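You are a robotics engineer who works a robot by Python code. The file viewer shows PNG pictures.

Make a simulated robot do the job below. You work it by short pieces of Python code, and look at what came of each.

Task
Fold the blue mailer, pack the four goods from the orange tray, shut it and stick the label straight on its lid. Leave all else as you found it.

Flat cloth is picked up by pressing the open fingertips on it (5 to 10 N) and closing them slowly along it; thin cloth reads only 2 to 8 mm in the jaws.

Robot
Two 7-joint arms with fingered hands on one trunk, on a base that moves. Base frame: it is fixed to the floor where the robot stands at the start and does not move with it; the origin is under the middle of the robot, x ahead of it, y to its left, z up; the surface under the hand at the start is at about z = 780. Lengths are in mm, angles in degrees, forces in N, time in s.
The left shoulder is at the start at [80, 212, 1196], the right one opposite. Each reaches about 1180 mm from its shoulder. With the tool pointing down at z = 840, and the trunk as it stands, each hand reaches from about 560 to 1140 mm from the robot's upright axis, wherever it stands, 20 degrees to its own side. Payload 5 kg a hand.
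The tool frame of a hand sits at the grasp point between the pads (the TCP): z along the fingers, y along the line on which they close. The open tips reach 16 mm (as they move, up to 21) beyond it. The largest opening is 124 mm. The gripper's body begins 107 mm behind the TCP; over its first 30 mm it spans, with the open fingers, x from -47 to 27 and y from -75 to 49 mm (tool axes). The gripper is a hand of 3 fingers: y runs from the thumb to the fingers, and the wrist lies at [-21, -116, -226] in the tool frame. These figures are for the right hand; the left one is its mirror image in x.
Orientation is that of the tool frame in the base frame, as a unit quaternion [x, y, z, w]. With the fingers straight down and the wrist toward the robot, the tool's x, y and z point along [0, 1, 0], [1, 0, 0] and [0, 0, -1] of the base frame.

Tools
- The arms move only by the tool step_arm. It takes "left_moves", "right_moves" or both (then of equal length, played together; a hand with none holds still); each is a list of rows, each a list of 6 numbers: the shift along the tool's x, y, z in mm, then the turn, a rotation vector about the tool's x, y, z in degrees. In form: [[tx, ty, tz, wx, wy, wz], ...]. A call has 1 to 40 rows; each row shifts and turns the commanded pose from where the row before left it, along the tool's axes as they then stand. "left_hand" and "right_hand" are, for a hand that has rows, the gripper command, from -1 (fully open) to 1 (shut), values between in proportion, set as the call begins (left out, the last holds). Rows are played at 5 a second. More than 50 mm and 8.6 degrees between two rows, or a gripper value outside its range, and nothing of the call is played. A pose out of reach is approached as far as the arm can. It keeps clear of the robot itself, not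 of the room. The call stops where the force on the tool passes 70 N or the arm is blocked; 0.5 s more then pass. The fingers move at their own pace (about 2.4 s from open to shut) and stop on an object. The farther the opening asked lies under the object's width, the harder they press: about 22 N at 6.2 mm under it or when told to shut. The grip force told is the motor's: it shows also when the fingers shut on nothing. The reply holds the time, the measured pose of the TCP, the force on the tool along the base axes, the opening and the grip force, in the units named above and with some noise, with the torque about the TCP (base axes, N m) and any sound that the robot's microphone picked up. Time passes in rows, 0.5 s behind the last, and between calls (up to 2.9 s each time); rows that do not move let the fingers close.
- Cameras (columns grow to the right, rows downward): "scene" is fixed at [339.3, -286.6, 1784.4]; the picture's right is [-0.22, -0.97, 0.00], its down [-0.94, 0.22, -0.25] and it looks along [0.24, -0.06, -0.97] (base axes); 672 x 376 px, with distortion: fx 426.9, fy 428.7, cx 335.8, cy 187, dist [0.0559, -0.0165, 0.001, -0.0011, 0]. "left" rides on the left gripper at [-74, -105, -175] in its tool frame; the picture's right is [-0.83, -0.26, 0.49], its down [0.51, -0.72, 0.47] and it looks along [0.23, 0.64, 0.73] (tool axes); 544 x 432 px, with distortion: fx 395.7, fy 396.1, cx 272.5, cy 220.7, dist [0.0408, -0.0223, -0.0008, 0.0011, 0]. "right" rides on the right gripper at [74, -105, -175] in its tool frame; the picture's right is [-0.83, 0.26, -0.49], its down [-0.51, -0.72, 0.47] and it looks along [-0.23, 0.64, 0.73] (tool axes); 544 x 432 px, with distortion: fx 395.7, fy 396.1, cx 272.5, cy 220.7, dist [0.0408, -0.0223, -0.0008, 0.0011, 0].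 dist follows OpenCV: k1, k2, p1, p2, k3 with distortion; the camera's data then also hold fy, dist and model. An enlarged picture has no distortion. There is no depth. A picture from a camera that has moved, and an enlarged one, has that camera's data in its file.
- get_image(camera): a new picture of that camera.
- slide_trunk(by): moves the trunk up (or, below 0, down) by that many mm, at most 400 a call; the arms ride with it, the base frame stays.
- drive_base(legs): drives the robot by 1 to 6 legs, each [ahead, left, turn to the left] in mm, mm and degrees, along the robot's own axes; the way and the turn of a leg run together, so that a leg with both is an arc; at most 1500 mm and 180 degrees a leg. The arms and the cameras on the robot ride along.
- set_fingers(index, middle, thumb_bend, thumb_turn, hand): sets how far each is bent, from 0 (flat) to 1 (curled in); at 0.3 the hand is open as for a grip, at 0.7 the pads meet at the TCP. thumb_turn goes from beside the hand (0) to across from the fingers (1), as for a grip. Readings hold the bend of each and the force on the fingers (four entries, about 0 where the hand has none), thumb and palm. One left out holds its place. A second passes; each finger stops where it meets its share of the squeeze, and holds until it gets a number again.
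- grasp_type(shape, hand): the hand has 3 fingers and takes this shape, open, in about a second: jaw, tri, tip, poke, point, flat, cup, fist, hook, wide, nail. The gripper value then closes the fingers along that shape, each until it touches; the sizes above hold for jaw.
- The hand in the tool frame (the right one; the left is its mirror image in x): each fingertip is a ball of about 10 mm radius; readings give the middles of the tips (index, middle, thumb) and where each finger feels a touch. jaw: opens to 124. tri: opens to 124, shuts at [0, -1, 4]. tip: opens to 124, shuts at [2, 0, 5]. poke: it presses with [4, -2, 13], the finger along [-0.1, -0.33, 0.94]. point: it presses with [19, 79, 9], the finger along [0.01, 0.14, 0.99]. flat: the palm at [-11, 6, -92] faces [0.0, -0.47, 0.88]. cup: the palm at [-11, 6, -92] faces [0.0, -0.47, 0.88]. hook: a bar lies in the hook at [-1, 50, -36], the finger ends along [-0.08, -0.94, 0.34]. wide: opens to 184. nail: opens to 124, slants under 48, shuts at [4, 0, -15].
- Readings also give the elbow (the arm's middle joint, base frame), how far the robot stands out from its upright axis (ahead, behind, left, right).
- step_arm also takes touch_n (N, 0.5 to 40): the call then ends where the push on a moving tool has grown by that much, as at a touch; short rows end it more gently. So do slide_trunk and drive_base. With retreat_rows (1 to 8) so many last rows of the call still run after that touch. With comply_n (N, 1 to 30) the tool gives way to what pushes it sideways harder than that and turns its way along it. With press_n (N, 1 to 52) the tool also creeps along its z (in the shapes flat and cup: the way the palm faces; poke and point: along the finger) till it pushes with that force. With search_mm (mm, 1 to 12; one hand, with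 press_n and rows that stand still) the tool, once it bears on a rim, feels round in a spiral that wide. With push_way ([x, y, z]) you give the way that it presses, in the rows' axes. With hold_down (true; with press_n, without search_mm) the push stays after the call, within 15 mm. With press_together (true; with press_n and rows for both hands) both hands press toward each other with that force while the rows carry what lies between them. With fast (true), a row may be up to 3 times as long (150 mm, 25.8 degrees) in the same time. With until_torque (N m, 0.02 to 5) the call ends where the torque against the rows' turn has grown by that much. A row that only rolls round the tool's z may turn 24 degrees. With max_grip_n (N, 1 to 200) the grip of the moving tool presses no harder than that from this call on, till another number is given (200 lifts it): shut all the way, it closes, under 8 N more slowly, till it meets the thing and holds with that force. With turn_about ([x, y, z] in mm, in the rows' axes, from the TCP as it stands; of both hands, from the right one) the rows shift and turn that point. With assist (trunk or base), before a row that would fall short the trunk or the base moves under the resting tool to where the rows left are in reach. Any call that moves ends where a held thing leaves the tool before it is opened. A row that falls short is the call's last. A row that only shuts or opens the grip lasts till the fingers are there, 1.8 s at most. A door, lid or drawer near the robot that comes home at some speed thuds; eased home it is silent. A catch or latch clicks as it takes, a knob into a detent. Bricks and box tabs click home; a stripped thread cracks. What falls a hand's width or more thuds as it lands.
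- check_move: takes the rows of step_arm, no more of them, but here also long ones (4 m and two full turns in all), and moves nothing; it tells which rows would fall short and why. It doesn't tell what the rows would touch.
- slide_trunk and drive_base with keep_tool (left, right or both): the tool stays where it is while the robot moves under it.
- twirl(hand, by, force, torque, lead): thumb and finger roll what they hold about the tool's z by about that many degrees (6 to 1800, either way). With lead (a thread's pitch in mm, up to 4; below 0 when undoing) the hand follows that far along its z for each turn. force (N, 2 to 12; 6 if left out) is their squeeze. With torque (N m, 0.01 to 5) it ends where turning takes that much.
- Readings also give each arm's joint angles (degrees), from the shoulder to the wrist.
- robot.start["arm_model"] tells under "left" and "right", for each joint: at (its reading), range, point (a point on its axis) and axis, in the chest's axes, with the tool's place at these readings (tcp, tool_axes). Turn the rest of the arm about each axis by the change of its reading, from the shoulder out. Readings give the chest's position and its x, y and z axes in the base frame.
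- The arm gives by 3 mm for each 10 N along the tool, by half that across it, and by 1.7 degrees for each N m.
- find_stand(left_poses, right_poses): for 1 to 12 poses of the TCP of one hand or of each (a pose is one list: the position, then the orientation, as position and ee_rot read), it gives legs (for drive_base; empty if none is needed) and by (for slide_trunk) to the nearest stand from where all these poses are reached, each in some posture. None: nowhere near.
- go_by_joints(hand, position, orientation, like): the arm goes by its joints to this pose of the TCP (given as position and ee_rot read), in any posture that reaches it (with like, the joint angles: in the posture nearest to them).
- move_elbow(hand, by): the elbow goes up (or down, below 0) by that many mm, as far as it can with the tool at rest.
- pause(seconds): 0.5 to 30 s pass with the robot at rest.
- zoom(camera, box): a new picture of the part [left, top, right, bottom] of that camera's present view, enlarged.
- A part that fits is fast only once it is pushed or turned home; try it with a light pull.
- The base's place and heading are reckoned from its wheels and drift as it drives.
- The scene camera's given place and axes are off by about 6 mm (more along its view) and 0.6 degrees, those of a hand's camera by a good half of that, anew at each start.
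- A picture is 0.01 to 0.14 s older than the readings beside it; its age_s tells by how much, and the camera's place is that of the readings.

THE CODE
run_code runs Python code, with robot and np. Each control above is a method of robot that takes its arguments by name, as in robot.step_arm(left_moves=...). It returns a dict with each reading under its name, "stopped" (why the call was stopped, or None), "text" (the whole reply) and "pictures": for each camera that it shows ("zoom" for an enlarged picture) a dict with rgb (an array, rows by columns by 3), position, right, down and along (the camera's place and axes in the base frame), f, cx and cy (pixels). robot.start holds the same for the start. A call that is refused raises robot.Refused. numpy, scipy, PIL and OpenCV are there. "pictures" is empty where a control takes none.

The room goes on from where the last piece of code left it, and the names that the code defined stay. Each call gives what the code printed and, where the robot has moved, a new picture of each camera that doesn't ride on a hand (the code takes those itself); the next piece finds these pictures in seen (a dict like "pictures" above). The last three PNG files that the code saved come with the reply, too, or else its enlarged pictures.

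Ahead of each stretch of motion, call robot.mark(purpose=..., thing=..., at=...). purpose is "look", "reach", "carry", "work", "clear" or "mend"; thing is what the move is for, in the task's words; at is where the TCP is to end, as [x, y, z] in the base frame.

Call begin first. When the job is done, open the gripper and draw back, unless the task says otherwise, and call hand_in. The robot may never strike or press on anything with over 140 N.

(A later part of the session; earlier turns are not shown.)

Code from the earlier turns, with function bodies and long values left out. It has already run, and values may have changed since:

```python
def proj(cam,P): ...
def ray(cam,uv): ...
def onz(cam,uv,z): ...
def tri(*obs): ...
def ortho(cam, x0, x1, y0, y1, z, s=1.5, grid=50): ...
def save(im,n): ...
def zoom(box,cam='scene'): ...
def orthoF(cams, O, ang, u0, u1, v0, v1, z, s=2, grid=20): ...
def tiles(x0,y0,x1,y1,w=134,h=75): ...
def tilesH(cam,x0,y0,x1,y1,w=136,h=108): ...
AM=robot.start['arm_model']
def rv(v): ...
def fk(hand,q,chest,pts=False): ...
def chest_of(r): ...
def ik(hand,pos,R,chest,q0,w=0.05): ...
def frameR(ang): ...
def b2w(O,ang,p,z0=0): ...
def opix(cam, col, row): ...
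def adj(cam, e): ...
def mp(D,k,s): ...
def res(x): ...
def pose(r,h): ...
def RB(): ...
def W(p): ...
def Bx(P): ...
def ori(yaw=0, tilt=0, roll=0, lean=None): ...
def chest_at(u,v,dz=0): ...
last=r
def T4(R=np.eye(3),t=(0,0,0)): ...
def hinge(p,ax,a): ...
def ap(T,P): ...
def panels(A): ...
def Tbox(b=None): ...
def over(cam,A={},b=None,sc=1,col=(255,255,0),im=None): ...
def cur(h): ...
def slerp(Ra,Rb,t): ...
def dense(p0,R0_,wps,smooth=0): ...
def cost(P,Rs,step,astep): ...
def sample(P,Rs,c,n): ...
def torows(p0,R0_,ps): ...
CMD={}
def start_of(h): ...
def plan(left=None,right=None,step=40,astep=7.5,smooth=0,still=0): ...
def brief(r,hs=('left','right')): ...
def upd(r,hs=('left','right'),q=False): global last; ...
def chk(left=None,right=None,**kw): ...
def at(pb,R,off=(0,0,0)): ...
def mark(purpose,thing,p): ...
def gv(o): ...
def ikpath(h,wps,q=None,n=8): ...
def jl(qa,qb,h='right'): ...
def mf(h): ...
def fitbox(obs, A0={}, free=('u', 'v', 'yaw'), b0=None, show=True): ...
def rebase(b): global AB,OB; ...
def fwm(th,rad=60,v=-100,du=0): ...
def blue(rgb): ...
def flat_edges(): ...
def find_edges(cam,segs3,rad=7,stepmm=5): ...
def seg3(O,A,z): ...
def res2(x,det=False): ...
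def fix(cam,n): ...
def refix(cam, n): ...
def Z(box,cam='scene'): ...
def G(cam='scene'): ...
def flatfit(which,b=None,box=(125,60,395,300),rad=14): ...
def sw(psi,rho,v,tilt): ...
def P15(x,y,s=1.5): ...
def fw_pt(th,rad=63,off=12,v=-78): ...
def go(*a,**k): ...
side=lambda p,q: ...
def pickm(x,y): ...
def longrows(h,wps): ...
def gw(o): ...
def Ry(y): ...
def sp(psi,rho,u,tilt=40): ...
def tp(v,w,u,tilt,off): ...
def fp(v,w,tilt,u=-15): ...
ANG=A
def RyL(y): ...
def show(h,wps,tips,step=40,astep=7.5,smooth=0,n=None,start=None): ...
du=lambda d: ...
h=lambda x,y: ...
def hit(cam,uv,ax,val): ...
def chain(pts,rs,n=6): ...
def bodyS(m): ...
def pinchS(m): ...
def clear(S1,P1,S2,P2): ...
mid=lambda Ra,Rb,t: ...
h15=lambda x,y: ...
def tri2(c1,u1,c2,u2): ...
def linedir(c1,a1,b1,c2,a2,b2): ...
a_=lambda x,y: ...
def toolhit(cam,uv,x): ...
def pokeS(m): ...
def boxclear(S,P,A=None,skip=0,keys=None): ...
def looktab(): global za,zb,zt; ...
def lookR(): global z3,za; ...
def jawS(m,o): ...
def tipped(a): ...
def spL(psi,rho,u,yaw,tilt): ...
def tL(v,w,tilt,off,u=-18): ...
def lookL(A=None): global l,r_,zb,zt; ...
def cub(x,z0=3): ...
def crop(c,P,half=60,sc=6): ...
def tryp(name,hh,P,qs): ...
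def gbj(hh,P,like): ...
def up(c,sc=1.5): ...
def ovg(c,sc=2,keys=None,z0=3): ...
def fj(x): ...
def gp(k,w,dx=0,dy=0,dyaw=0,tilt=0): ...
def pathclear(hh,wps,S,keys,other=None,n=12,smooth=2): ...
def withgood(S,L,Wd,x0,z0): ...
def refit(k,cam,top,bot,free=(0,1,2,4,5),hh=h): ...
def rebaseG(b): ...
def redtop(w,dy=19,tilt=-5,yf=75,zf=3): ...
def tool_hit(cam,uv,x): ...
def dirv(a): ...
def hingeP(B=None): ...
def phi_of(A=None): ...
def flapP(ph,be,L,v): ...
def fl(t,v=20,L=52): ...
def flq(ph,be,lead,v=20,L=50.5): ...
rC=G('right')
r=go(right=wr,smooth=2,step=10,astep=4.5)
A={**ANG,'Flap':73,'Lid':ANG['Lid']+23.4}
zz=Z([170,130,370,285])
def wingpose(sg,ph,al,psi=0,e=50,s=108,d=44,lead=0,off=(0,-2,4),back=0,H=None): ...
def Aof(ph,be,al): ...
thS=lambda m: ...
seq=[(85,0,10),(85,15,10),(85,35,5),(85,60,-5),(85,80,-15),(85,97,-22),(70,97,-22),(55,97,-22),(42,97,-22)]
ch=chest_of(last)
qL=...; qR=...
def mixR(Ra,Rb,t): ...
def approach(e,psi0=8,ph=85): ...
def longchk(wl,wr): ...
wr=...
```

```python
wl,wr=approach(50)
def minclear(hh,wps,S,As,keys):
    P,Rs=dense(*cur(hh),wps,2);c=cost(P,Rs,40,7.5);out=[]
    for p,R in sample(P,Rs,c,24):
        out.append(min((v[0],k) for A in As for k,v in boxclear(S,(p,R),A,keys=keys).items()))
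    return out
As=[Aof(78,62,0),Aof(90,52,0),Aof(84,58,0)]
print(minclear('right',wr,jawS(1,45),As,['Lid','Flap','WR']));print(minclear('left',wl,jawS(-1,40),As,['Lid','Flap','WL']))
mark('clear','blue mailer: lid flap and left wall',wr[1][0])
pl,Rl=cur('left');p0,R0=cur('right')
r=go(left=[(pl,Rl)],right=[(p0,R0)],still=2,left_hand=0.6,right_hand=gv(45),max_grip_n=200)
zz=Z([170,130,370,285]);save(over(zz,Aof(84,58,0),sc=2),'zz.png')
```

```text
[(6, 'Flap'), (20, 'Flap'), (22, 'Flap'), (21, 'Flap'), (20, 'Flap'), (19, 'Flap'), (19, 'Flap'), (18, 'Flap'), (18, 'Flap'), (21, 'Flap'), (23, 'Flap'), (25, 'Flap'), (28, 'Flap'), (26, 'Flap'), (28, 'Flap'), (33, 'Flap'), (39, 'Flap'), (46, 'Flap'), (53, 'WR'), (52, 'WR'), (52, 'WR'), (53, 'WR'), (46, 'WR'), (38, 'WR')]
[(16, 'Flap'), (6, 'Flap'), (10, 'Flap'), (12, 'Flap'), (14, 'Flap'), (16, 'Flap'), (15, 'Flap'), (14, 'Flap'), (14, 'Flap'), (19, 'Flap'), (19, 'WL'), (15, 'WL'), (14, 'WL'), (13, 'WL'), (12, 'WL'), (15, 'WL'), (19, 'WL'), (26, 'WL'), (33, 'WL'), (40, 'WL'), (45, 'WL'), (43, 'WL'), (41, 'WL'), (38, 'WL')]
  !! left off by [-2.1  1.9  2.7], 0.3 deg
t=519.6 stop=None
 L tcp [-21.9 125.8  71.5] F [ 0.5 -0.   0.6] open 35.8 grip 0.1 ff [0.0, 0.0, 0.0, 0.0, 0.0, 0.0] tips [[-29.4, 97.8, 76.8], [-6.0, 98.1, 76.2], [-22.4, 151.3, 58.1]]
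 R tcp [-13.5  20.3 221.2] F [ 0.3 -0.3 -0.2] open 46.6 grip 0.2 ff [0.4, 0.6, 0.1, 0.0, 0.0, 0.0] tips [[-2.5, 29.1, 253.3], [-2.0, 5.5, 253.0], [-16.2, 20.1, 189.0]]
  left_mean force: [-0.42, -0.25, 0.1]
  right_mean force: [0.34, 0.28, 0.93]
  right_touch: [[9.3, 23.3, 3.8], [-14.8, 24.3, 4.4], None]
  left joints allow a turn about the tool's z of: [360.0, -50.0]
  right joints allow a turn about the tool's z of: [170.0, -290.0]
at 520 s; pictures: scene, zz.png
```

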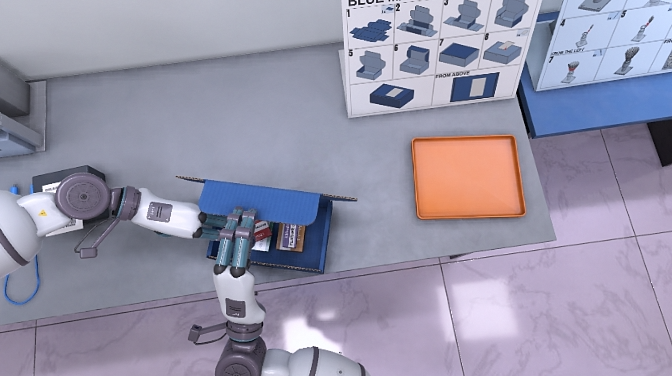

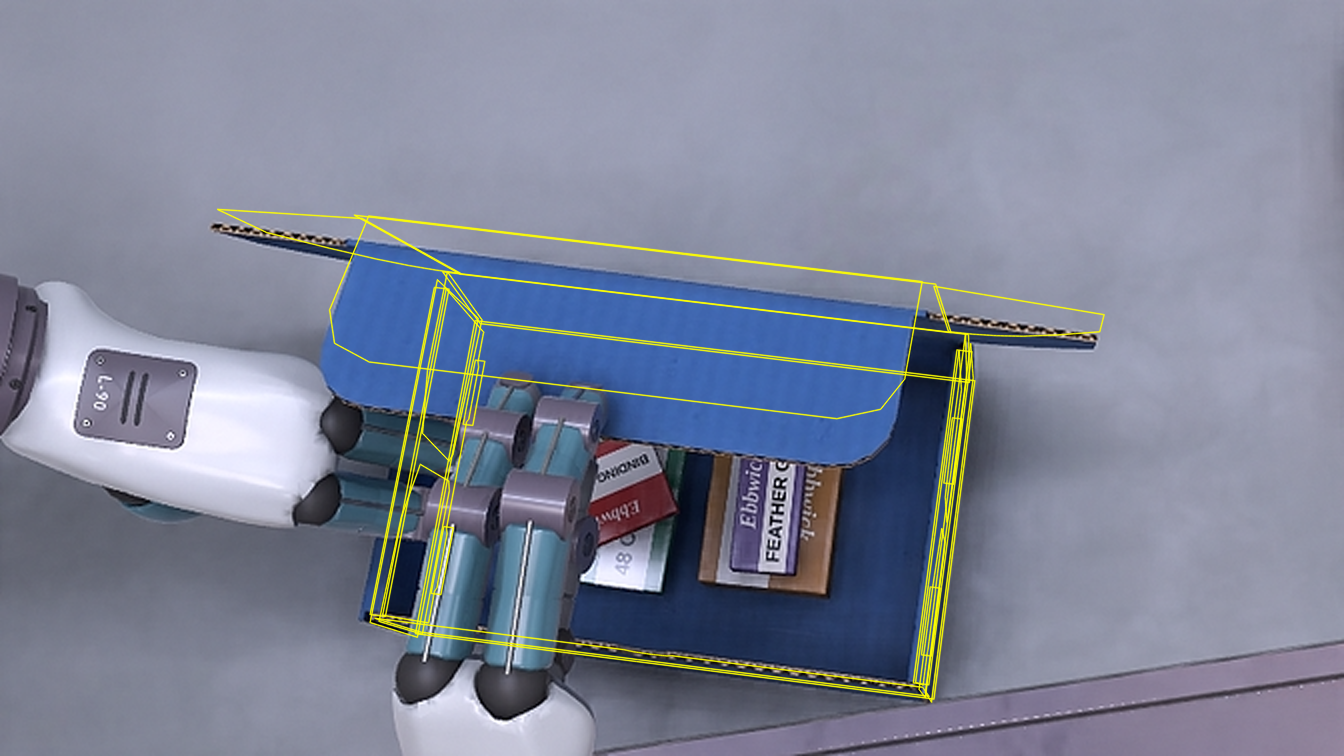

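```python
CMD.pop('left',None);CMD.pop('right',None)
wl,wr=approach(50,8,83)
pl,Rl=cur('left')
wl=[(W([-24,129,92]),Rl),(W([-27,138,118]),Rl),(W([-22,172,180]),wl[2][1])]+wl[3:]
print(minclear('left',wl,jawS(-1,40),As,['Lid','Flap','WL','aL']))
mark('reach','blue mailer: lid wings',wingpose(-1,83,0,8)[0])
chk(left=wl,right=wr,smooth=2)
r=go(left=wl,right=wr,smooth=2,step=26,astep=7)
print(r['left_joint angles'],r['right_joint angles'])
rC=G('right');lC=G('left');A=Aof(83,55,0)
save(over(rC,A,sc=2),'rc.png');save(over(lC,A,sc=2),'lc.png')
zz=Z([170,130,370,285]);save(over(zz,A,sc=2),'zz.png')
```

```text
[(17, 'aL'), (18, 'Flap'), (20, 'Flap'), (21, 'Flap'), (23, 'Flap'), (24, 'Flap'), (25, 'Flap'), (23, 'Flap'), (24, 'Flap'), (27, 'Flap'), (28, 'WL'), (24, 'WL'), (21, 'WL'), (19, 'WL'), (17, 'WL'), (18, 'WL'), (22, 'WL'), (27, 'WL'), (34, 'WL'), (41, 'WL'), (45, 'WL'), (44, 'WL'), (42, 'WL'), (39, 'WL')]
every row is in reach
left fingertips at the last pose, as now bent (base frame): [[660.0, -13.0, 1027.0], [668.0, 4.0, 1012.0], [609.0, 8.0, 1009.0]]
right fingertips at the last pose, as now bent (base frame): [[530.0, -382.0, 1030.0], [525.0, -400.0, 1015.0], [469.0, -362.0, 1010.0]]
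  !! left off by [-0.1 -2.2 -1.2], 0.2 deg
t=523.2 stop=None
 L tcp [ 54.7 201.  237.5] F [-0.5  0.3  0.5] open 35.9 grip 0.0 ff [0.1, 0.0, 0.0, 0.0, 0.0, 0.0] tips [[82.3, 194.9, 245.7], [84.0, 212.4, 230.2], [28.0, 195.5, 228.2]]
 R tcp [  53.8 -203.3  238.9] F [-0.   0.1  0.1] open 45.6 grip 0.1 ff [0.1, 0.1, 0.1, 0.0, 0.1, 0.0] tips [[85.6, -195.5, 248.2], [87.0, -215.7, 233.9], [23.4, -198.3, 229.1]]
  left joints allow a turn about the tool's z of: [360.0, -170.0]
  right joints allow a turn about the tool's z of: [130.0, -10.0]
[157.3, 56.5, -144.3, 117.4, 10.7, -17.4, 142.9] [91.9, 68.8, -62.8, 113.4, 64.2, -32.9, 64.6]
at 523 s; pictures: scene, rc.png, lc.png, zz.png
```

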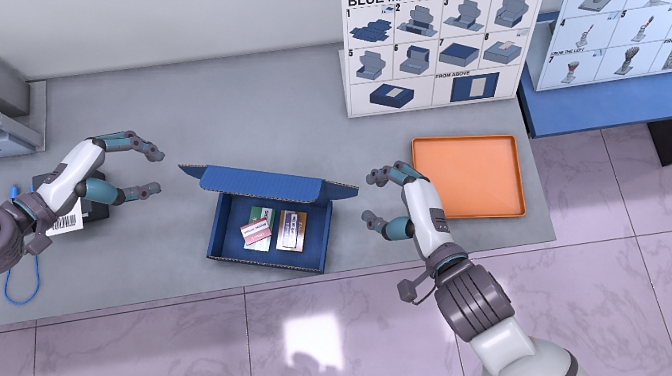

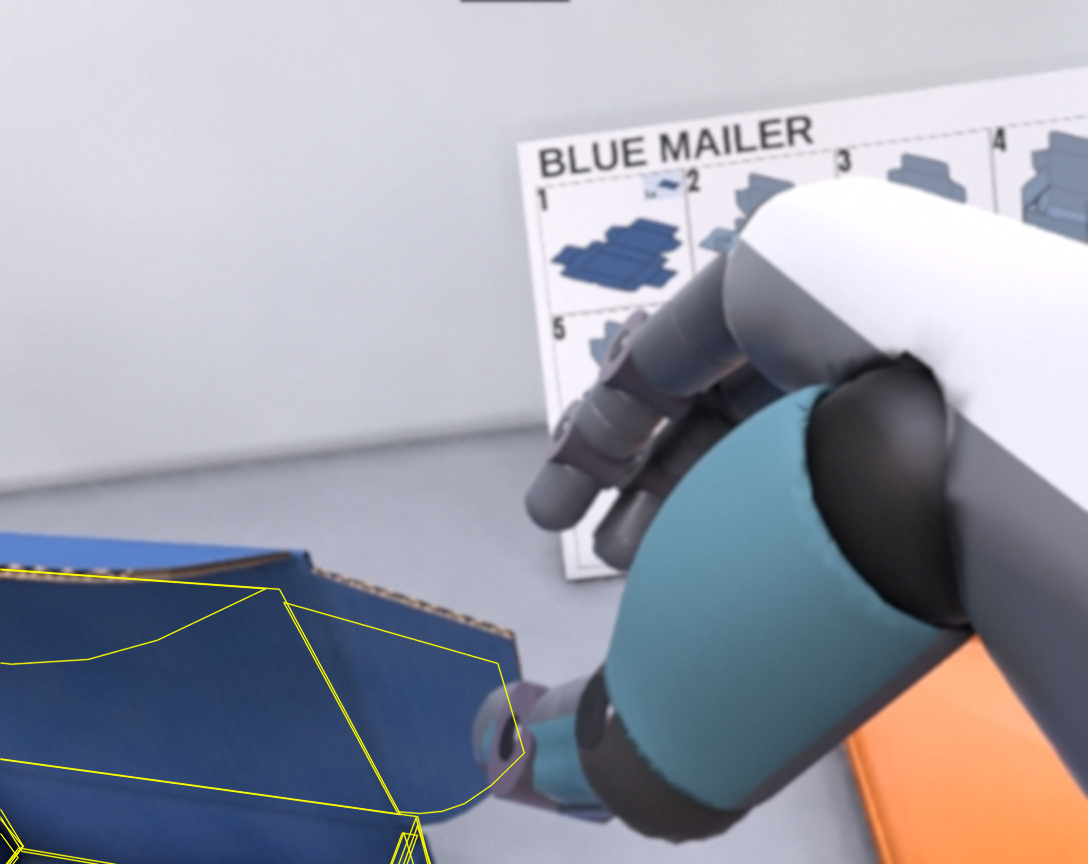

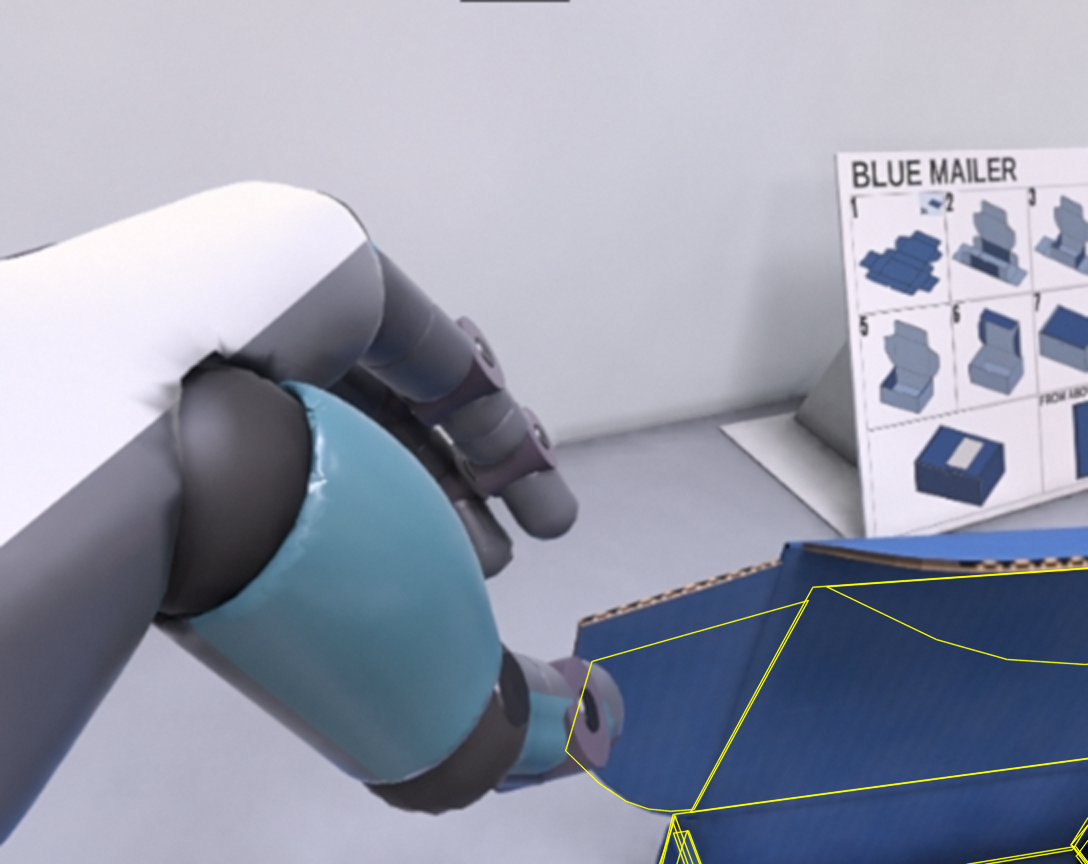

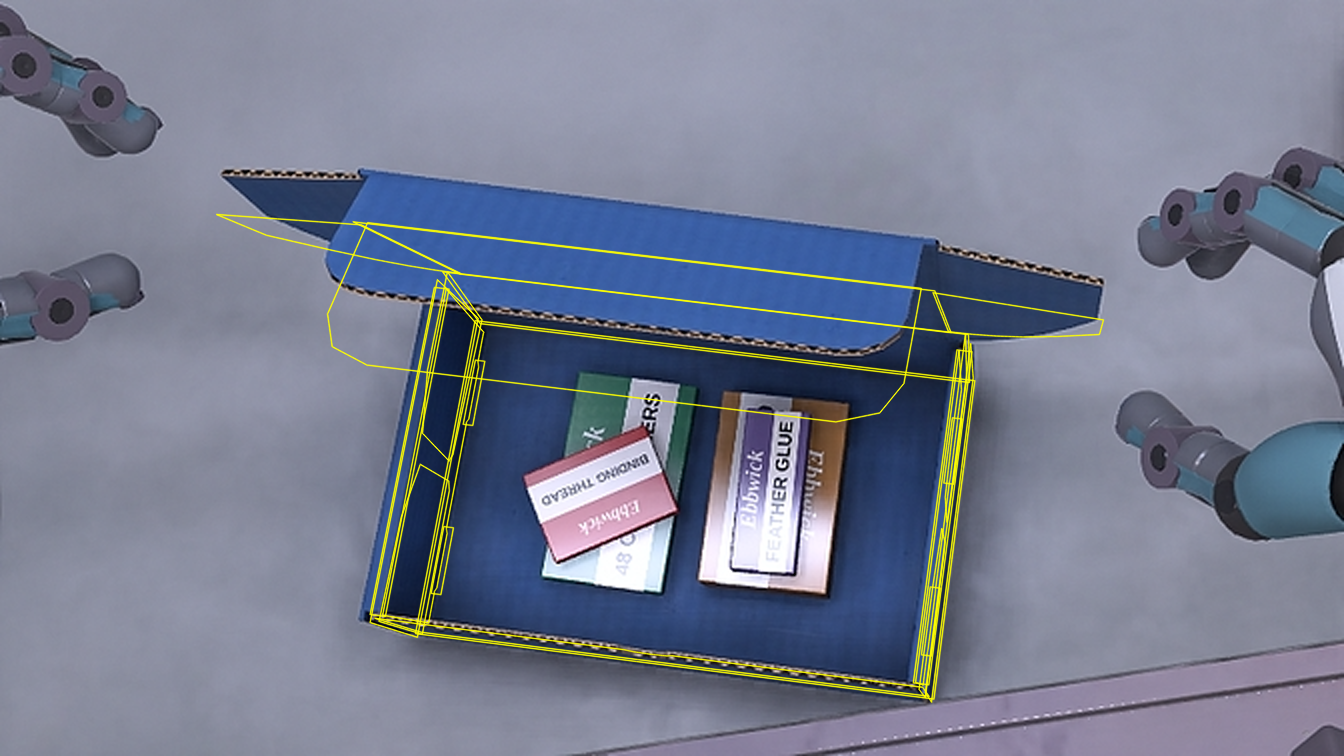

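```python
obs=[(rC,h(308,552),'Lid',(302.6,-113,1.2)),(rC,h(514,634),'WR',(272.9,-178.6,1.2)),(rC,h(314,568),'WR',(296,-113,1.2)),
(lC,h(786,543),'Lid',(302.6,113,1.2)),(lC,h(579,622),'WL',(272.9,178.6,1.2)),(lC,h(780,561),'WL',(296,113,1.2)),
(zz,h(222,173),'WL',(272.9,178.6,1.2)),(zz,h(1104,282),'WR',(272.9,-178.6,1.2)),(zz,h(360,170),'Lid',(302.6,113,1.2)),(zz,h(937,241),'Lid',(302.6,-113,1.2)),
(zz,h(376,620),'F',(-151.8,121,1.2)),(zz,h(915,686),'F',(-151.8,-121,1.2)),(zz,h(372,297),'Flap',(371.5,86,1.2)),(zz,h(845,353),'Flap',(371.5,-86,1.2)),(zz,h(361,616),'SL',(-78,199.5,0)),(zz,h(971,346),'SR',(78,-199.5,0))]
b,A=fitbox(obs,Aof(91,50,0),free=('u','v','w','yaw','Lid','Flap','WL','WR'))
save(over(rC,A,b,sc=2),'rc.png');save(over(lC,A,b,sc=2),'lc.png');save(over(zz,A,b,sc=2),'zz.png')
print(last['left_elbow'],last['right_elbow'])
```

```text
{'u': 0.6, 'v': 0.8, 'w': -1.9, 'yaw': -0.3, 'Lid': 5.1, 'Flap': 54.7, 'WL': -0.2, 'WR': 0.0} res mm [-0.6 -0.7 -1.9 -1.4 -0.8 -1.  -1.6  0.7 -0.6  0.1 -1.4 -0.4  1.4  0.4  0.9  0.7  1.1  0.9  1.2  1.  -1.3 -1.5  1.9  1.3 -0.1 -0.6 -1.4  0.6  1.5  1.2  1.3
 -0.6]
[367.0, 556.2, 1343.6] [-132.6, -584.0, 1118.1]
at 523 s; pictures: rc.png, lc.png, zz.png
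```

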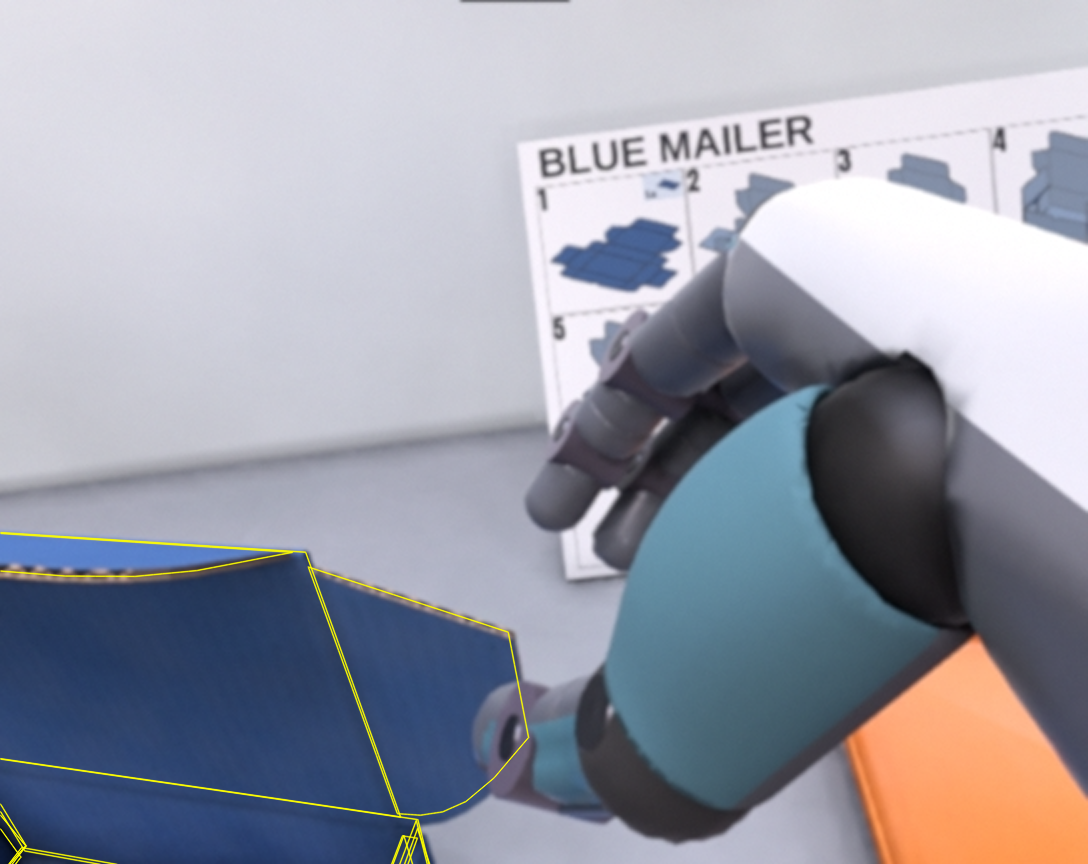

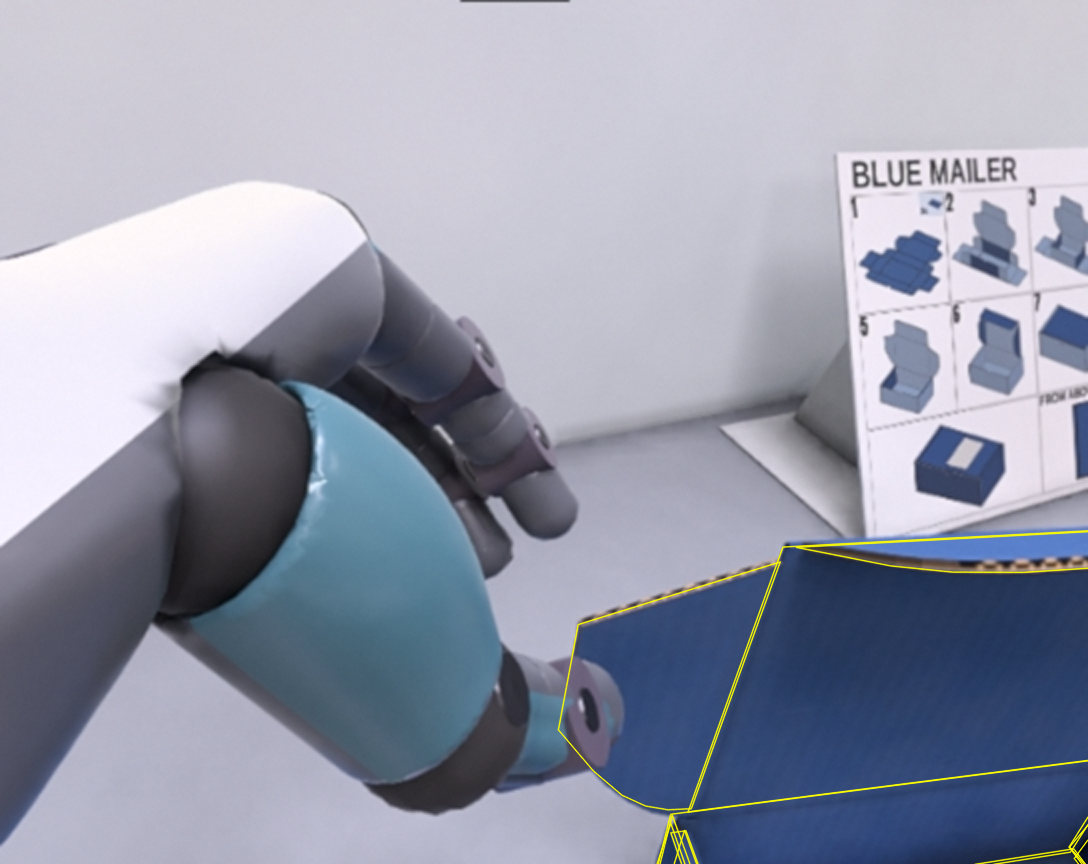

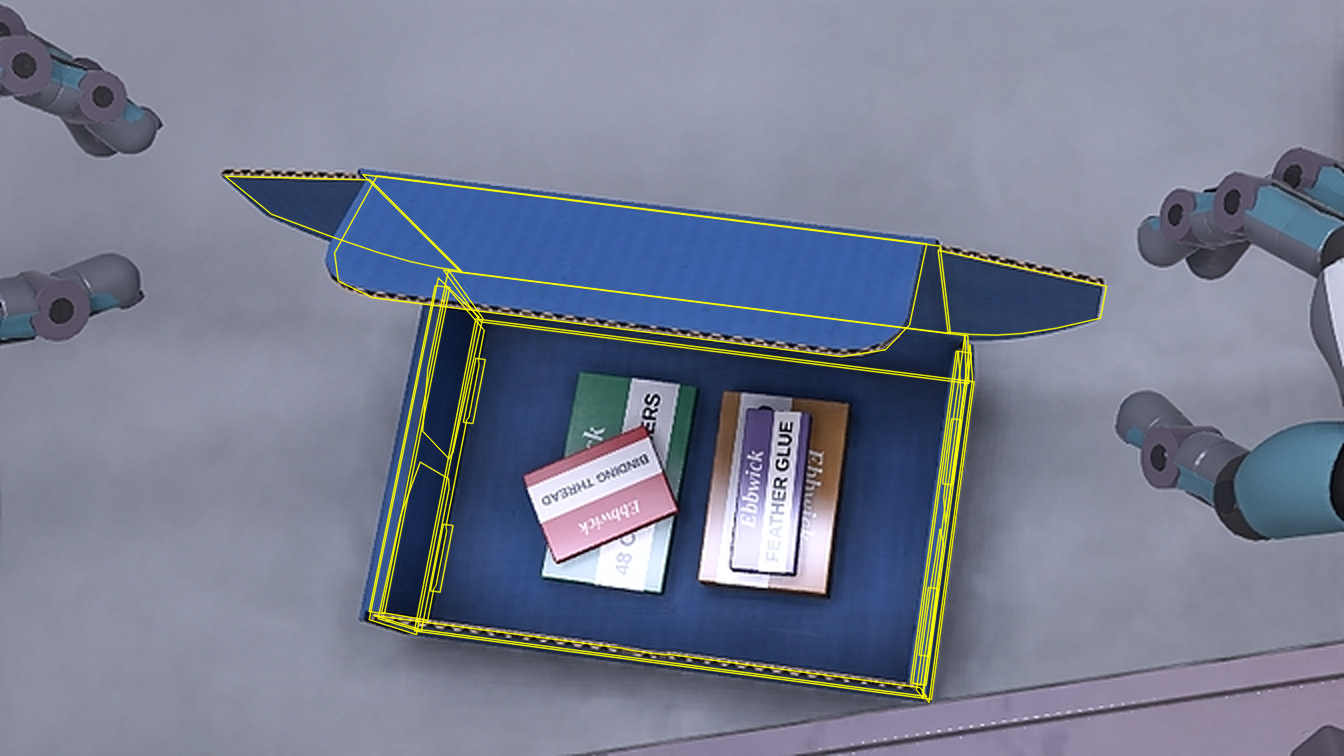

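```python
rebaseG({'u':0.6,'v':0.8,'yaw':-0.3});ANG.update(Lid=5.1,Flap=54.7)
HW=hingeP()+[0,0,-1.0]
def both(ph,al,psi,**k): return wingpose(1,ph,al,psi,H=HW,**k),wingpose(-1,ph,al,psi,H=HW,**k)
sq=[(90,0,8),(90,20,8),(90,45,0),(88,70,-13),(84,96,-26),(70,96,-26),(55,96,-26),(42,96,-26)]
print(longchk([both(*x)[0] for x in sq],[both(*x)[1] for x in sq])[:400])
r=robot.move_elbow(hand='left',by=-220);upd(r,('left',));print(r['left_joint angles'],r['left_elbow']);CMD.pop('left',None)
print(longchk([both(*x)[0] for x in sq],[both(*x)[1] for x in sq])[:400])
a,b_=both(90,0,8,back=40),both(90,0,8)
r=go(left=[a[0],b_[0]],right=[a[1],b_[1]],smooth=2,step=14,left_hand=0.72,right_hand=gv(26))
print(r['left_fingertips'],r['right_fingertips'])
rC=G('right');lC=G('left');save(over(rC,ANG,sc=2),'rc.png');save(over(lC,ANG,sc=2),'lc.png')
zz=Z([170,130,370,285]);save(over(zz,ANG,sc=2),'zz.png')
```

```text
box at [ 516.24 -168.02] -20.084004438681447
every row is in reach
left fingertips at the last pose, as now bent (base frame): [[551.0, -35.0, 902.0], [550.0, -37.0, 878.0], [512.0, -77.0, 899.0]]
right fingertips at the last pose, as now bent (base frame): [[456.0, -294.0, 903.0], [455.0, -292.0, 879.0], [452.0, -229.0, 899.0]]
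t=526.5 stop=None
 L tcp [ 52.8 200.1 237.5] F [ 0.9  0.4 -0.2] open 35.9 grip 0.1 ff [0.0, 0.0, 0.0, 0.1, 0.0, 0.0] tips [[80.5, 194.1, 245.8], [82.1, 211.6, 230.3], [26.2, 194.6, 228.1]]
[96.6, 66.1, -68.6, 117.4, 50.9, -36.4, 80.3] [349.9, 603.1, 1120.8]
every row is in reach
left fingertips at the last pose, as now bent (base frame): [[551.0, -35.0, 902.0], [550.0, -37.0, 879.0], [512.0, -77.0, 900.0]]
right fingertips at the last pose, as now bent (base frame): [[456.0, -294.0, 904.0], [455.0, -292.0, 880.0], [452.0, -228.0, 901.0]]
  !! left off by [ 1.9  1.9 -0.1], 0.3 deg
  !! right off by [-1.3  1.6  0.3], 0.4 deg
t=528.1 stop=None
 L tcp [ 86.4 160.7 186.7] F [ 0.3 -0.9  0.4] open 26.3 grip 0.0 ff [0.0, 0.0, 0.0, 0.1, 0.0, 0.0] tips [[109.4, 153.8, 190.0], [109.3, 171.4, 174.9], [62.9, 155.7, 181.5]]
 R tcp [  83.2 -157.2  187.1] F [-0.  -0.2  0.1] open 25.3 grip 0.0 ff [0.1, 0.0, 0.1, 0.0, 0.0, 0.0] tips [[105.6, -149.7, 191.9], [106.6, -167.5, 176.6], [60.0, -152.7, 181.5]]
  left joints allow a turn about the tool's z of: [20.0, -120.0]
  right joints allow a turn about the tool's z of: [130.0, -20.0]
[[-7.3, 22.5, 5.2], [15.9, 22.3, 5.3], [-0.4, -24.3, 3.9]] [[8.7, 22.1, 4.3], [-14.8, 22.9, 4.7], [-0.1, -24.0, 3.9]]
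at 528 s; pictures: scene, rc.png, lc.png, zz.png
```

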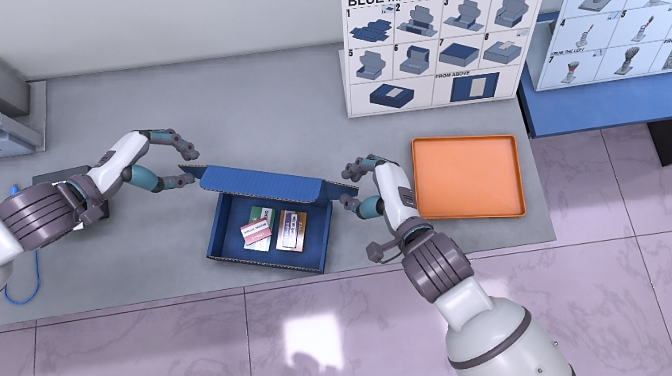

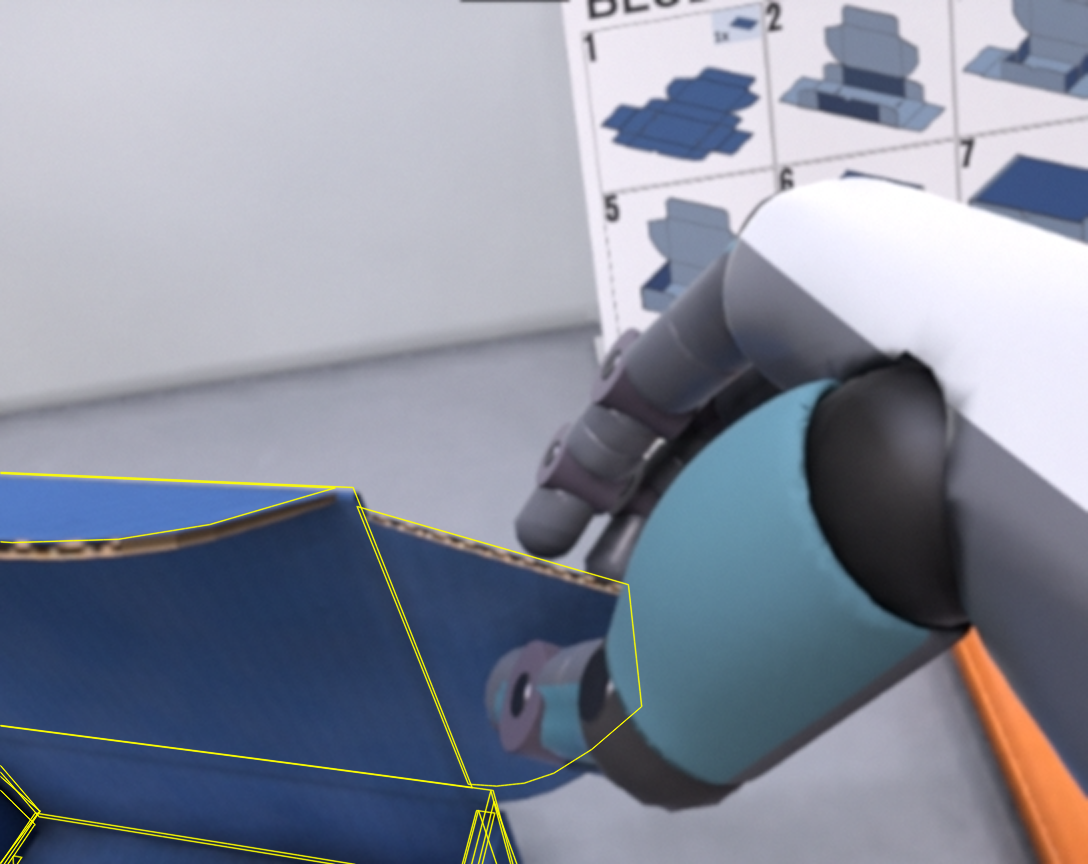

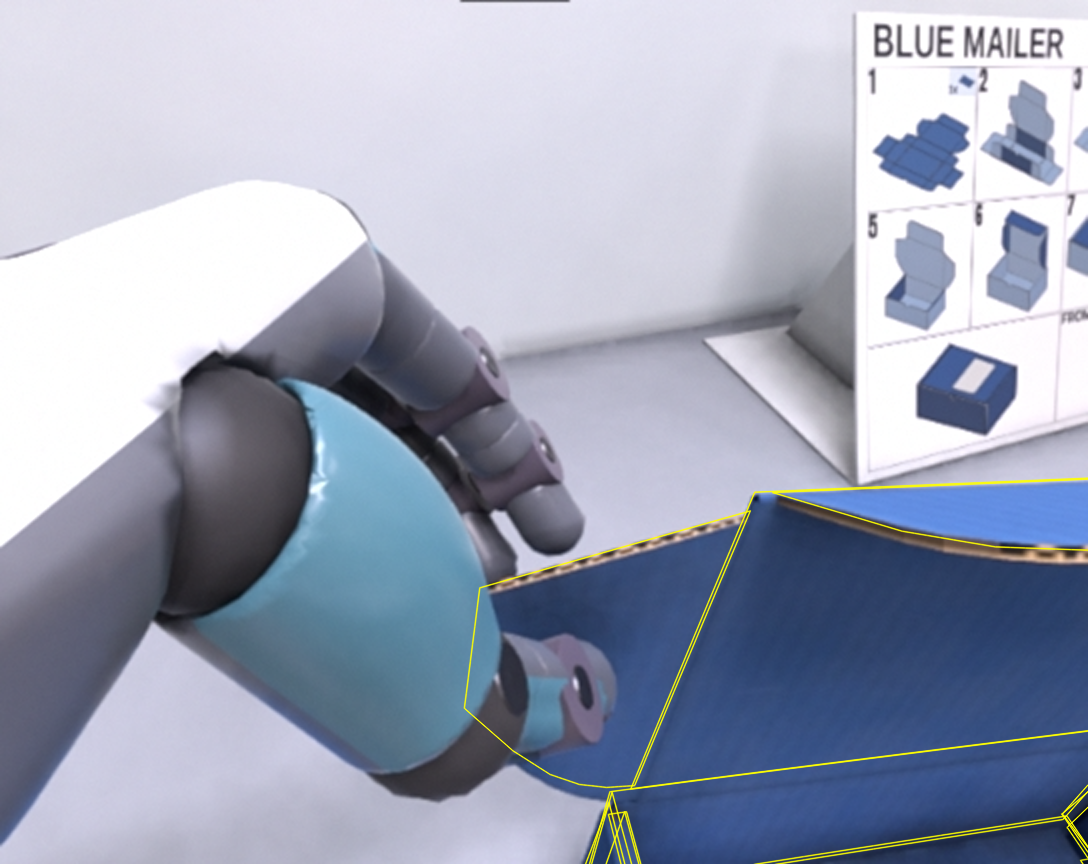

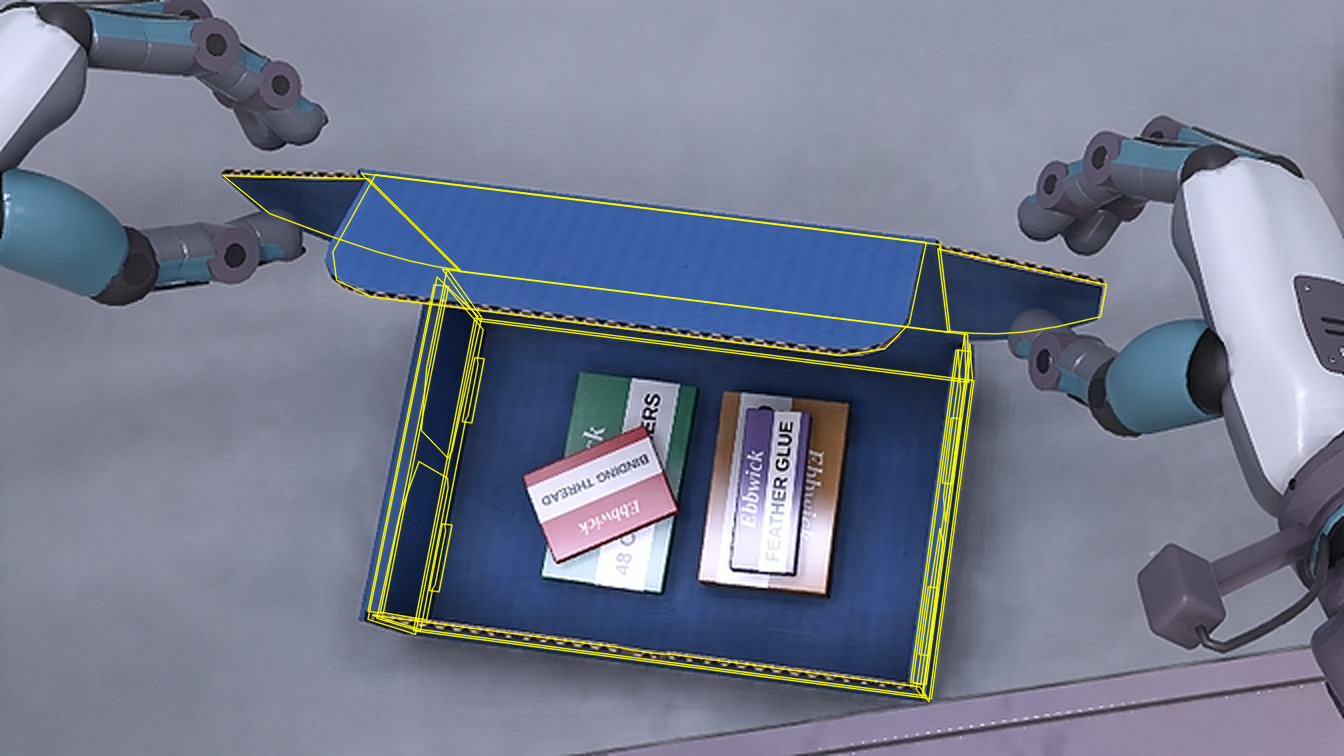

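```python
b_=both(90,0,8)
r=go(left=[b_[0]],right=[b_[1]],still=5,left_hand=1.0,right_hand=1.0,max_grip_n=200)
print(r['left_fingertips'],r['right_fingertips'])
zz=Z([170,130,370,285]);save(over(zz,ANG,sc=2),'zz.png')
```

```text
t=530.0 stop=None
 L tcp [ 84.2 158.  187.4] F [ 0.3 -2.6 -0.3] open 1.2 grip 22.1 ff [10.5, 7.2, 0.1, 0.0, 17.8, 0.0] tips [[93.0, 150.2, 189.8], [92.6, 167.6, 174.1], [75.4, 155.4, 183.6]]
 R tcp [  84.6 -159.4  186.9] F [-0.7  2.   0.2] open 0.0 grip 21.6 ff [12.5, 7.9, 0.0, 0.1, 20.5, 0.0] tips [[92.6, -152.8, 189.5], [91.8, -168.5, 174.3], [74.1, -156.5, 184.0]]
  left_mean force: [-0.1, -0.48, 0.14]
  left_touch: [[-8.6, 1.0, 3.1], [14.6, -0.9, 4.4], [-0.7, -2.4, 3.7]]
  right_mean force: [0.06, 0.4, 0.28]
  right_touch: [[7.6, 0.9, 3.2], [-14.7, -0.3, 3.4], [-0.6, -1.4, 4.5]]
  left joints allow a turn about the tool's z of: [20.0, -120.0]
  right joints allow a turn about the tool's z of: [140.0, -20.0]
[[-7.5, 8.3, 4.2], [15.9, 7.7, 5.2], [0.4, -9.4, 3.3]] [[6.7, 7.5, 3.4], [-15.1, 6.6, 4.8], [0.3, -11.0, 2.6]]
at 530 s; pictures: scene, zz.png
```

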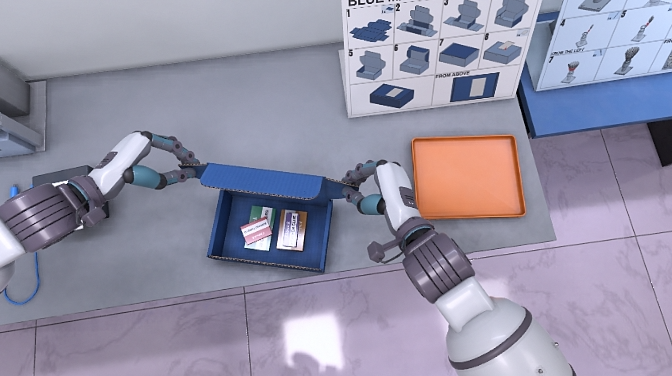

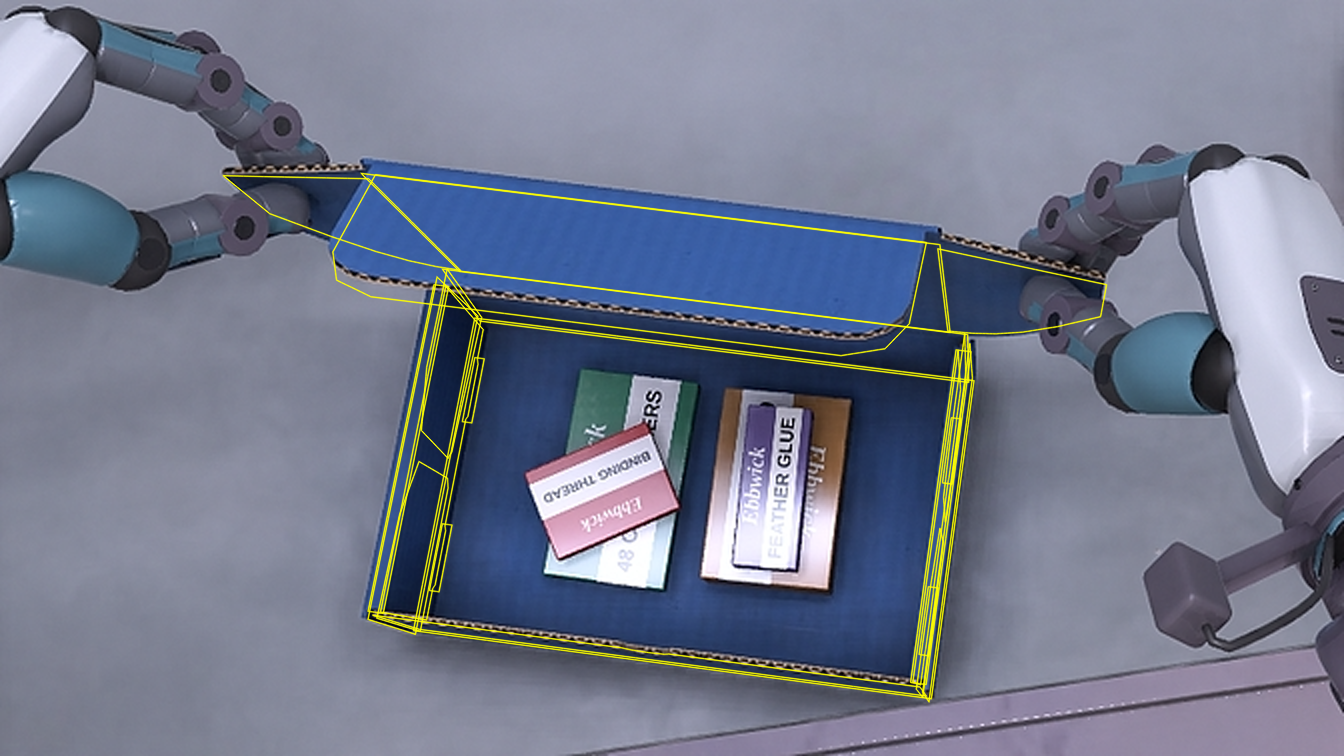

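```python
HW=hingeP()+[2,0,-1.0]
def run2(seq,**k):
    P=[both(*x[:3],lead=(x[3] if len(x)>3 else 0),off=(0,-1.3,4)) for x in seq]
    return go(left=[p[0] for p in P],right=[p[1] for p in P],smooth=2,**k)
mark('work','blue mailer: fold the lid wings in',both(84,96,-26)[1][0])
r=run2([(90,10,10,4),(90,22,9,5),(90,36,5,4),(90,50,-1,2)],step=6,astep=4)
print(r['left_ft_torque'],r['right_ft_torque'],r['left_joint angles'],r['right_joint angles'])
zz=Z([170,130,370,285]);save(over(zz,Aof(90,55,50),{'u':2},sc=2),'zz.png')
```

```text
!! left off by [-1.7  0.1  1.1], 0.3 deg
  !! right off by [-0.6 -3.6  1. ], 0.5 deg
t=533.0 stop=None
 L tcp [ 48.5 143.1 187.7] F [0.1 2.4 1.6] open 1.3 grip 21.9 ff [9.5, 11.2, 0.0, 0.1, 19.3, 0.0] tips [[59.9, 142.7, 189.4], [47.7, 154.8, 174.1], [44.4, 134.7, 185.6]]
 R tcp [  49.6 -146.6  187.6] F [ 0.4 -2.9  1.4] open 0.0 grip 22.1 ff [11.7, 11.1, 0.0, 0.0, 20.7, 0.0] tips [[60.0, -145.1, 190.3], [46.9, -159.4, 173.0], [43.9, -136.7, 185.5]]
  left_touch: [[-6.9, -0.2, 3.2], [16.0, 2.4, 4.2], [0.4, -2.0, 2.8]]
  right_touch: [[9.3, 0.1, 3.6], [-18.0, 0.6, 5.1], [-0.7, -2.6, 4.1]]
  left joints allow a turn about the tool's z of: [360.0, -50.0]
  right joints allow a turn about the tool's z of: [60.0, -360.0]
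[0.13, -0.06, -0.09] [-0.09, 0.01, 0.02] [91.0, 45.0, -64.6, 123.3, 23.2, -93.7, 130.0] [87.2, 50.2, -59.5, 123.3, 24.9, -87.9, 124.9]
at 533 s; pictures: scene, zz.png
```

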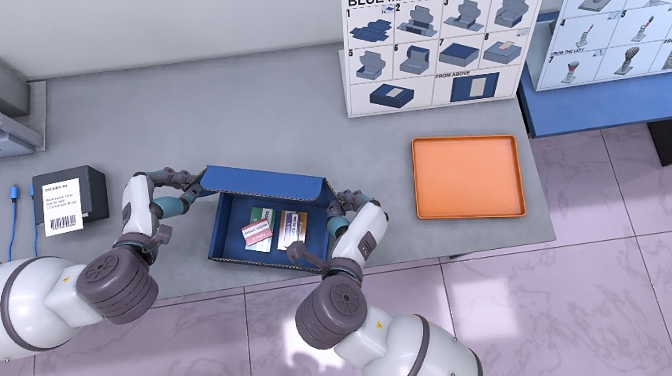

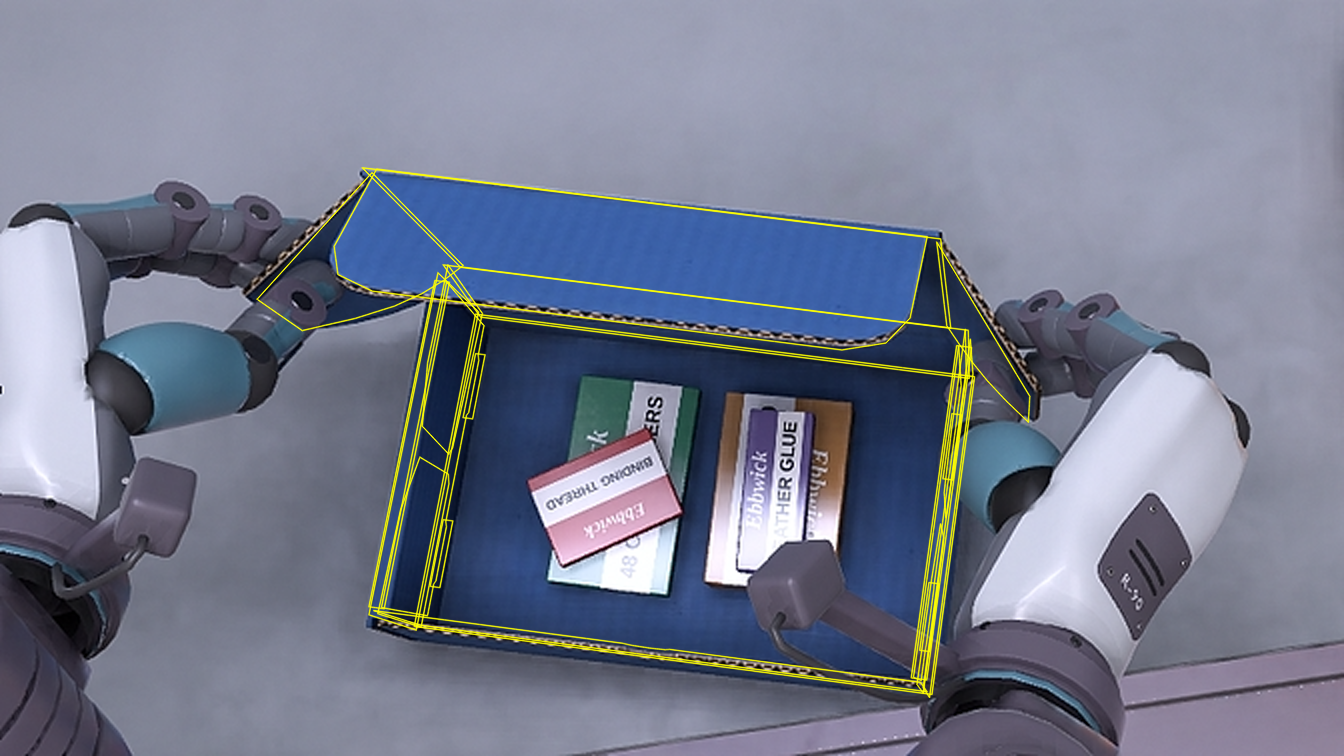

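```python
HW=hingeP()+[1,0,-1.0]
r=run2([(90,65,-9,1),(89,81,-17,0),(88,98,-26,0)],step=6,astep=4)
print(r['left_ft_torque'],r['right_ft_torque'],r['left_joint angles'],r['right_joint angles'])
A=Aof(88,55,96)
rC=G('right');lC=G('left');save(over(rC,A,sc=2),'rc.png');save(over(lC,A,sc=2),'lc.png')
zz=Z([170,130,370,285]);save(over(zz,A,sc=2),'zz.png')
```

```text
!! left off by [-2.1  2.7  0.2], 1.6 deg
  !! right off by [-1.  -6.  -0.2], 1.2 deg
t=535.3 stop=None
 L tcp [ 32.2 111.2 184.4] F [-1.   5.2 -0.4] open 0.4 grip 21.8 ff [11.2, 17.9, 0.0, 0.0, 23.8, 0.0] tips [[41.1, 115.8, 184.6], [25.4, 116.1, 167.3], [32.4, 97.3, 185.0]]
 R tcp [  33.4 -114.5  184. ] F [-0.5 -5.2  0.9] open 0.0 grip 21.7 ff [12.0, 16.9, 0.0, 0.0, 24.0, 0.0] tips [[43.1, -119.1, 185.6], [26.7, -119.6, 167.7], [34.0, -101.5, 185.5]]
  left_touch: [[-6.6, -0.7, 6.4], [21.4, 4.8, 13.9], [-0.5, -8.6, -7.1]]
  right_touch: [[8.3, 0.1, 5.3], [-18.9, 3.7, 13.8], [-0.3, -8.0, -6.1]]
  left joints allow a turn about the tool's z of: [360.0, -10.0]
  right joints allow a turn about the tool's z of: [20.0, -360.0]
[0.58, -0.24, 0.16] [-0.48, 0.25, -0.14] [86.3, 32.0, -58.7, 120.5, 21.9, -115.5, 159.1] [83.9, 38.1, -55.0, 122.1, 23.7, -110.3, 154.9]
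at 535 s; pictures: scene, rc.png, lc.png, zz.png
```

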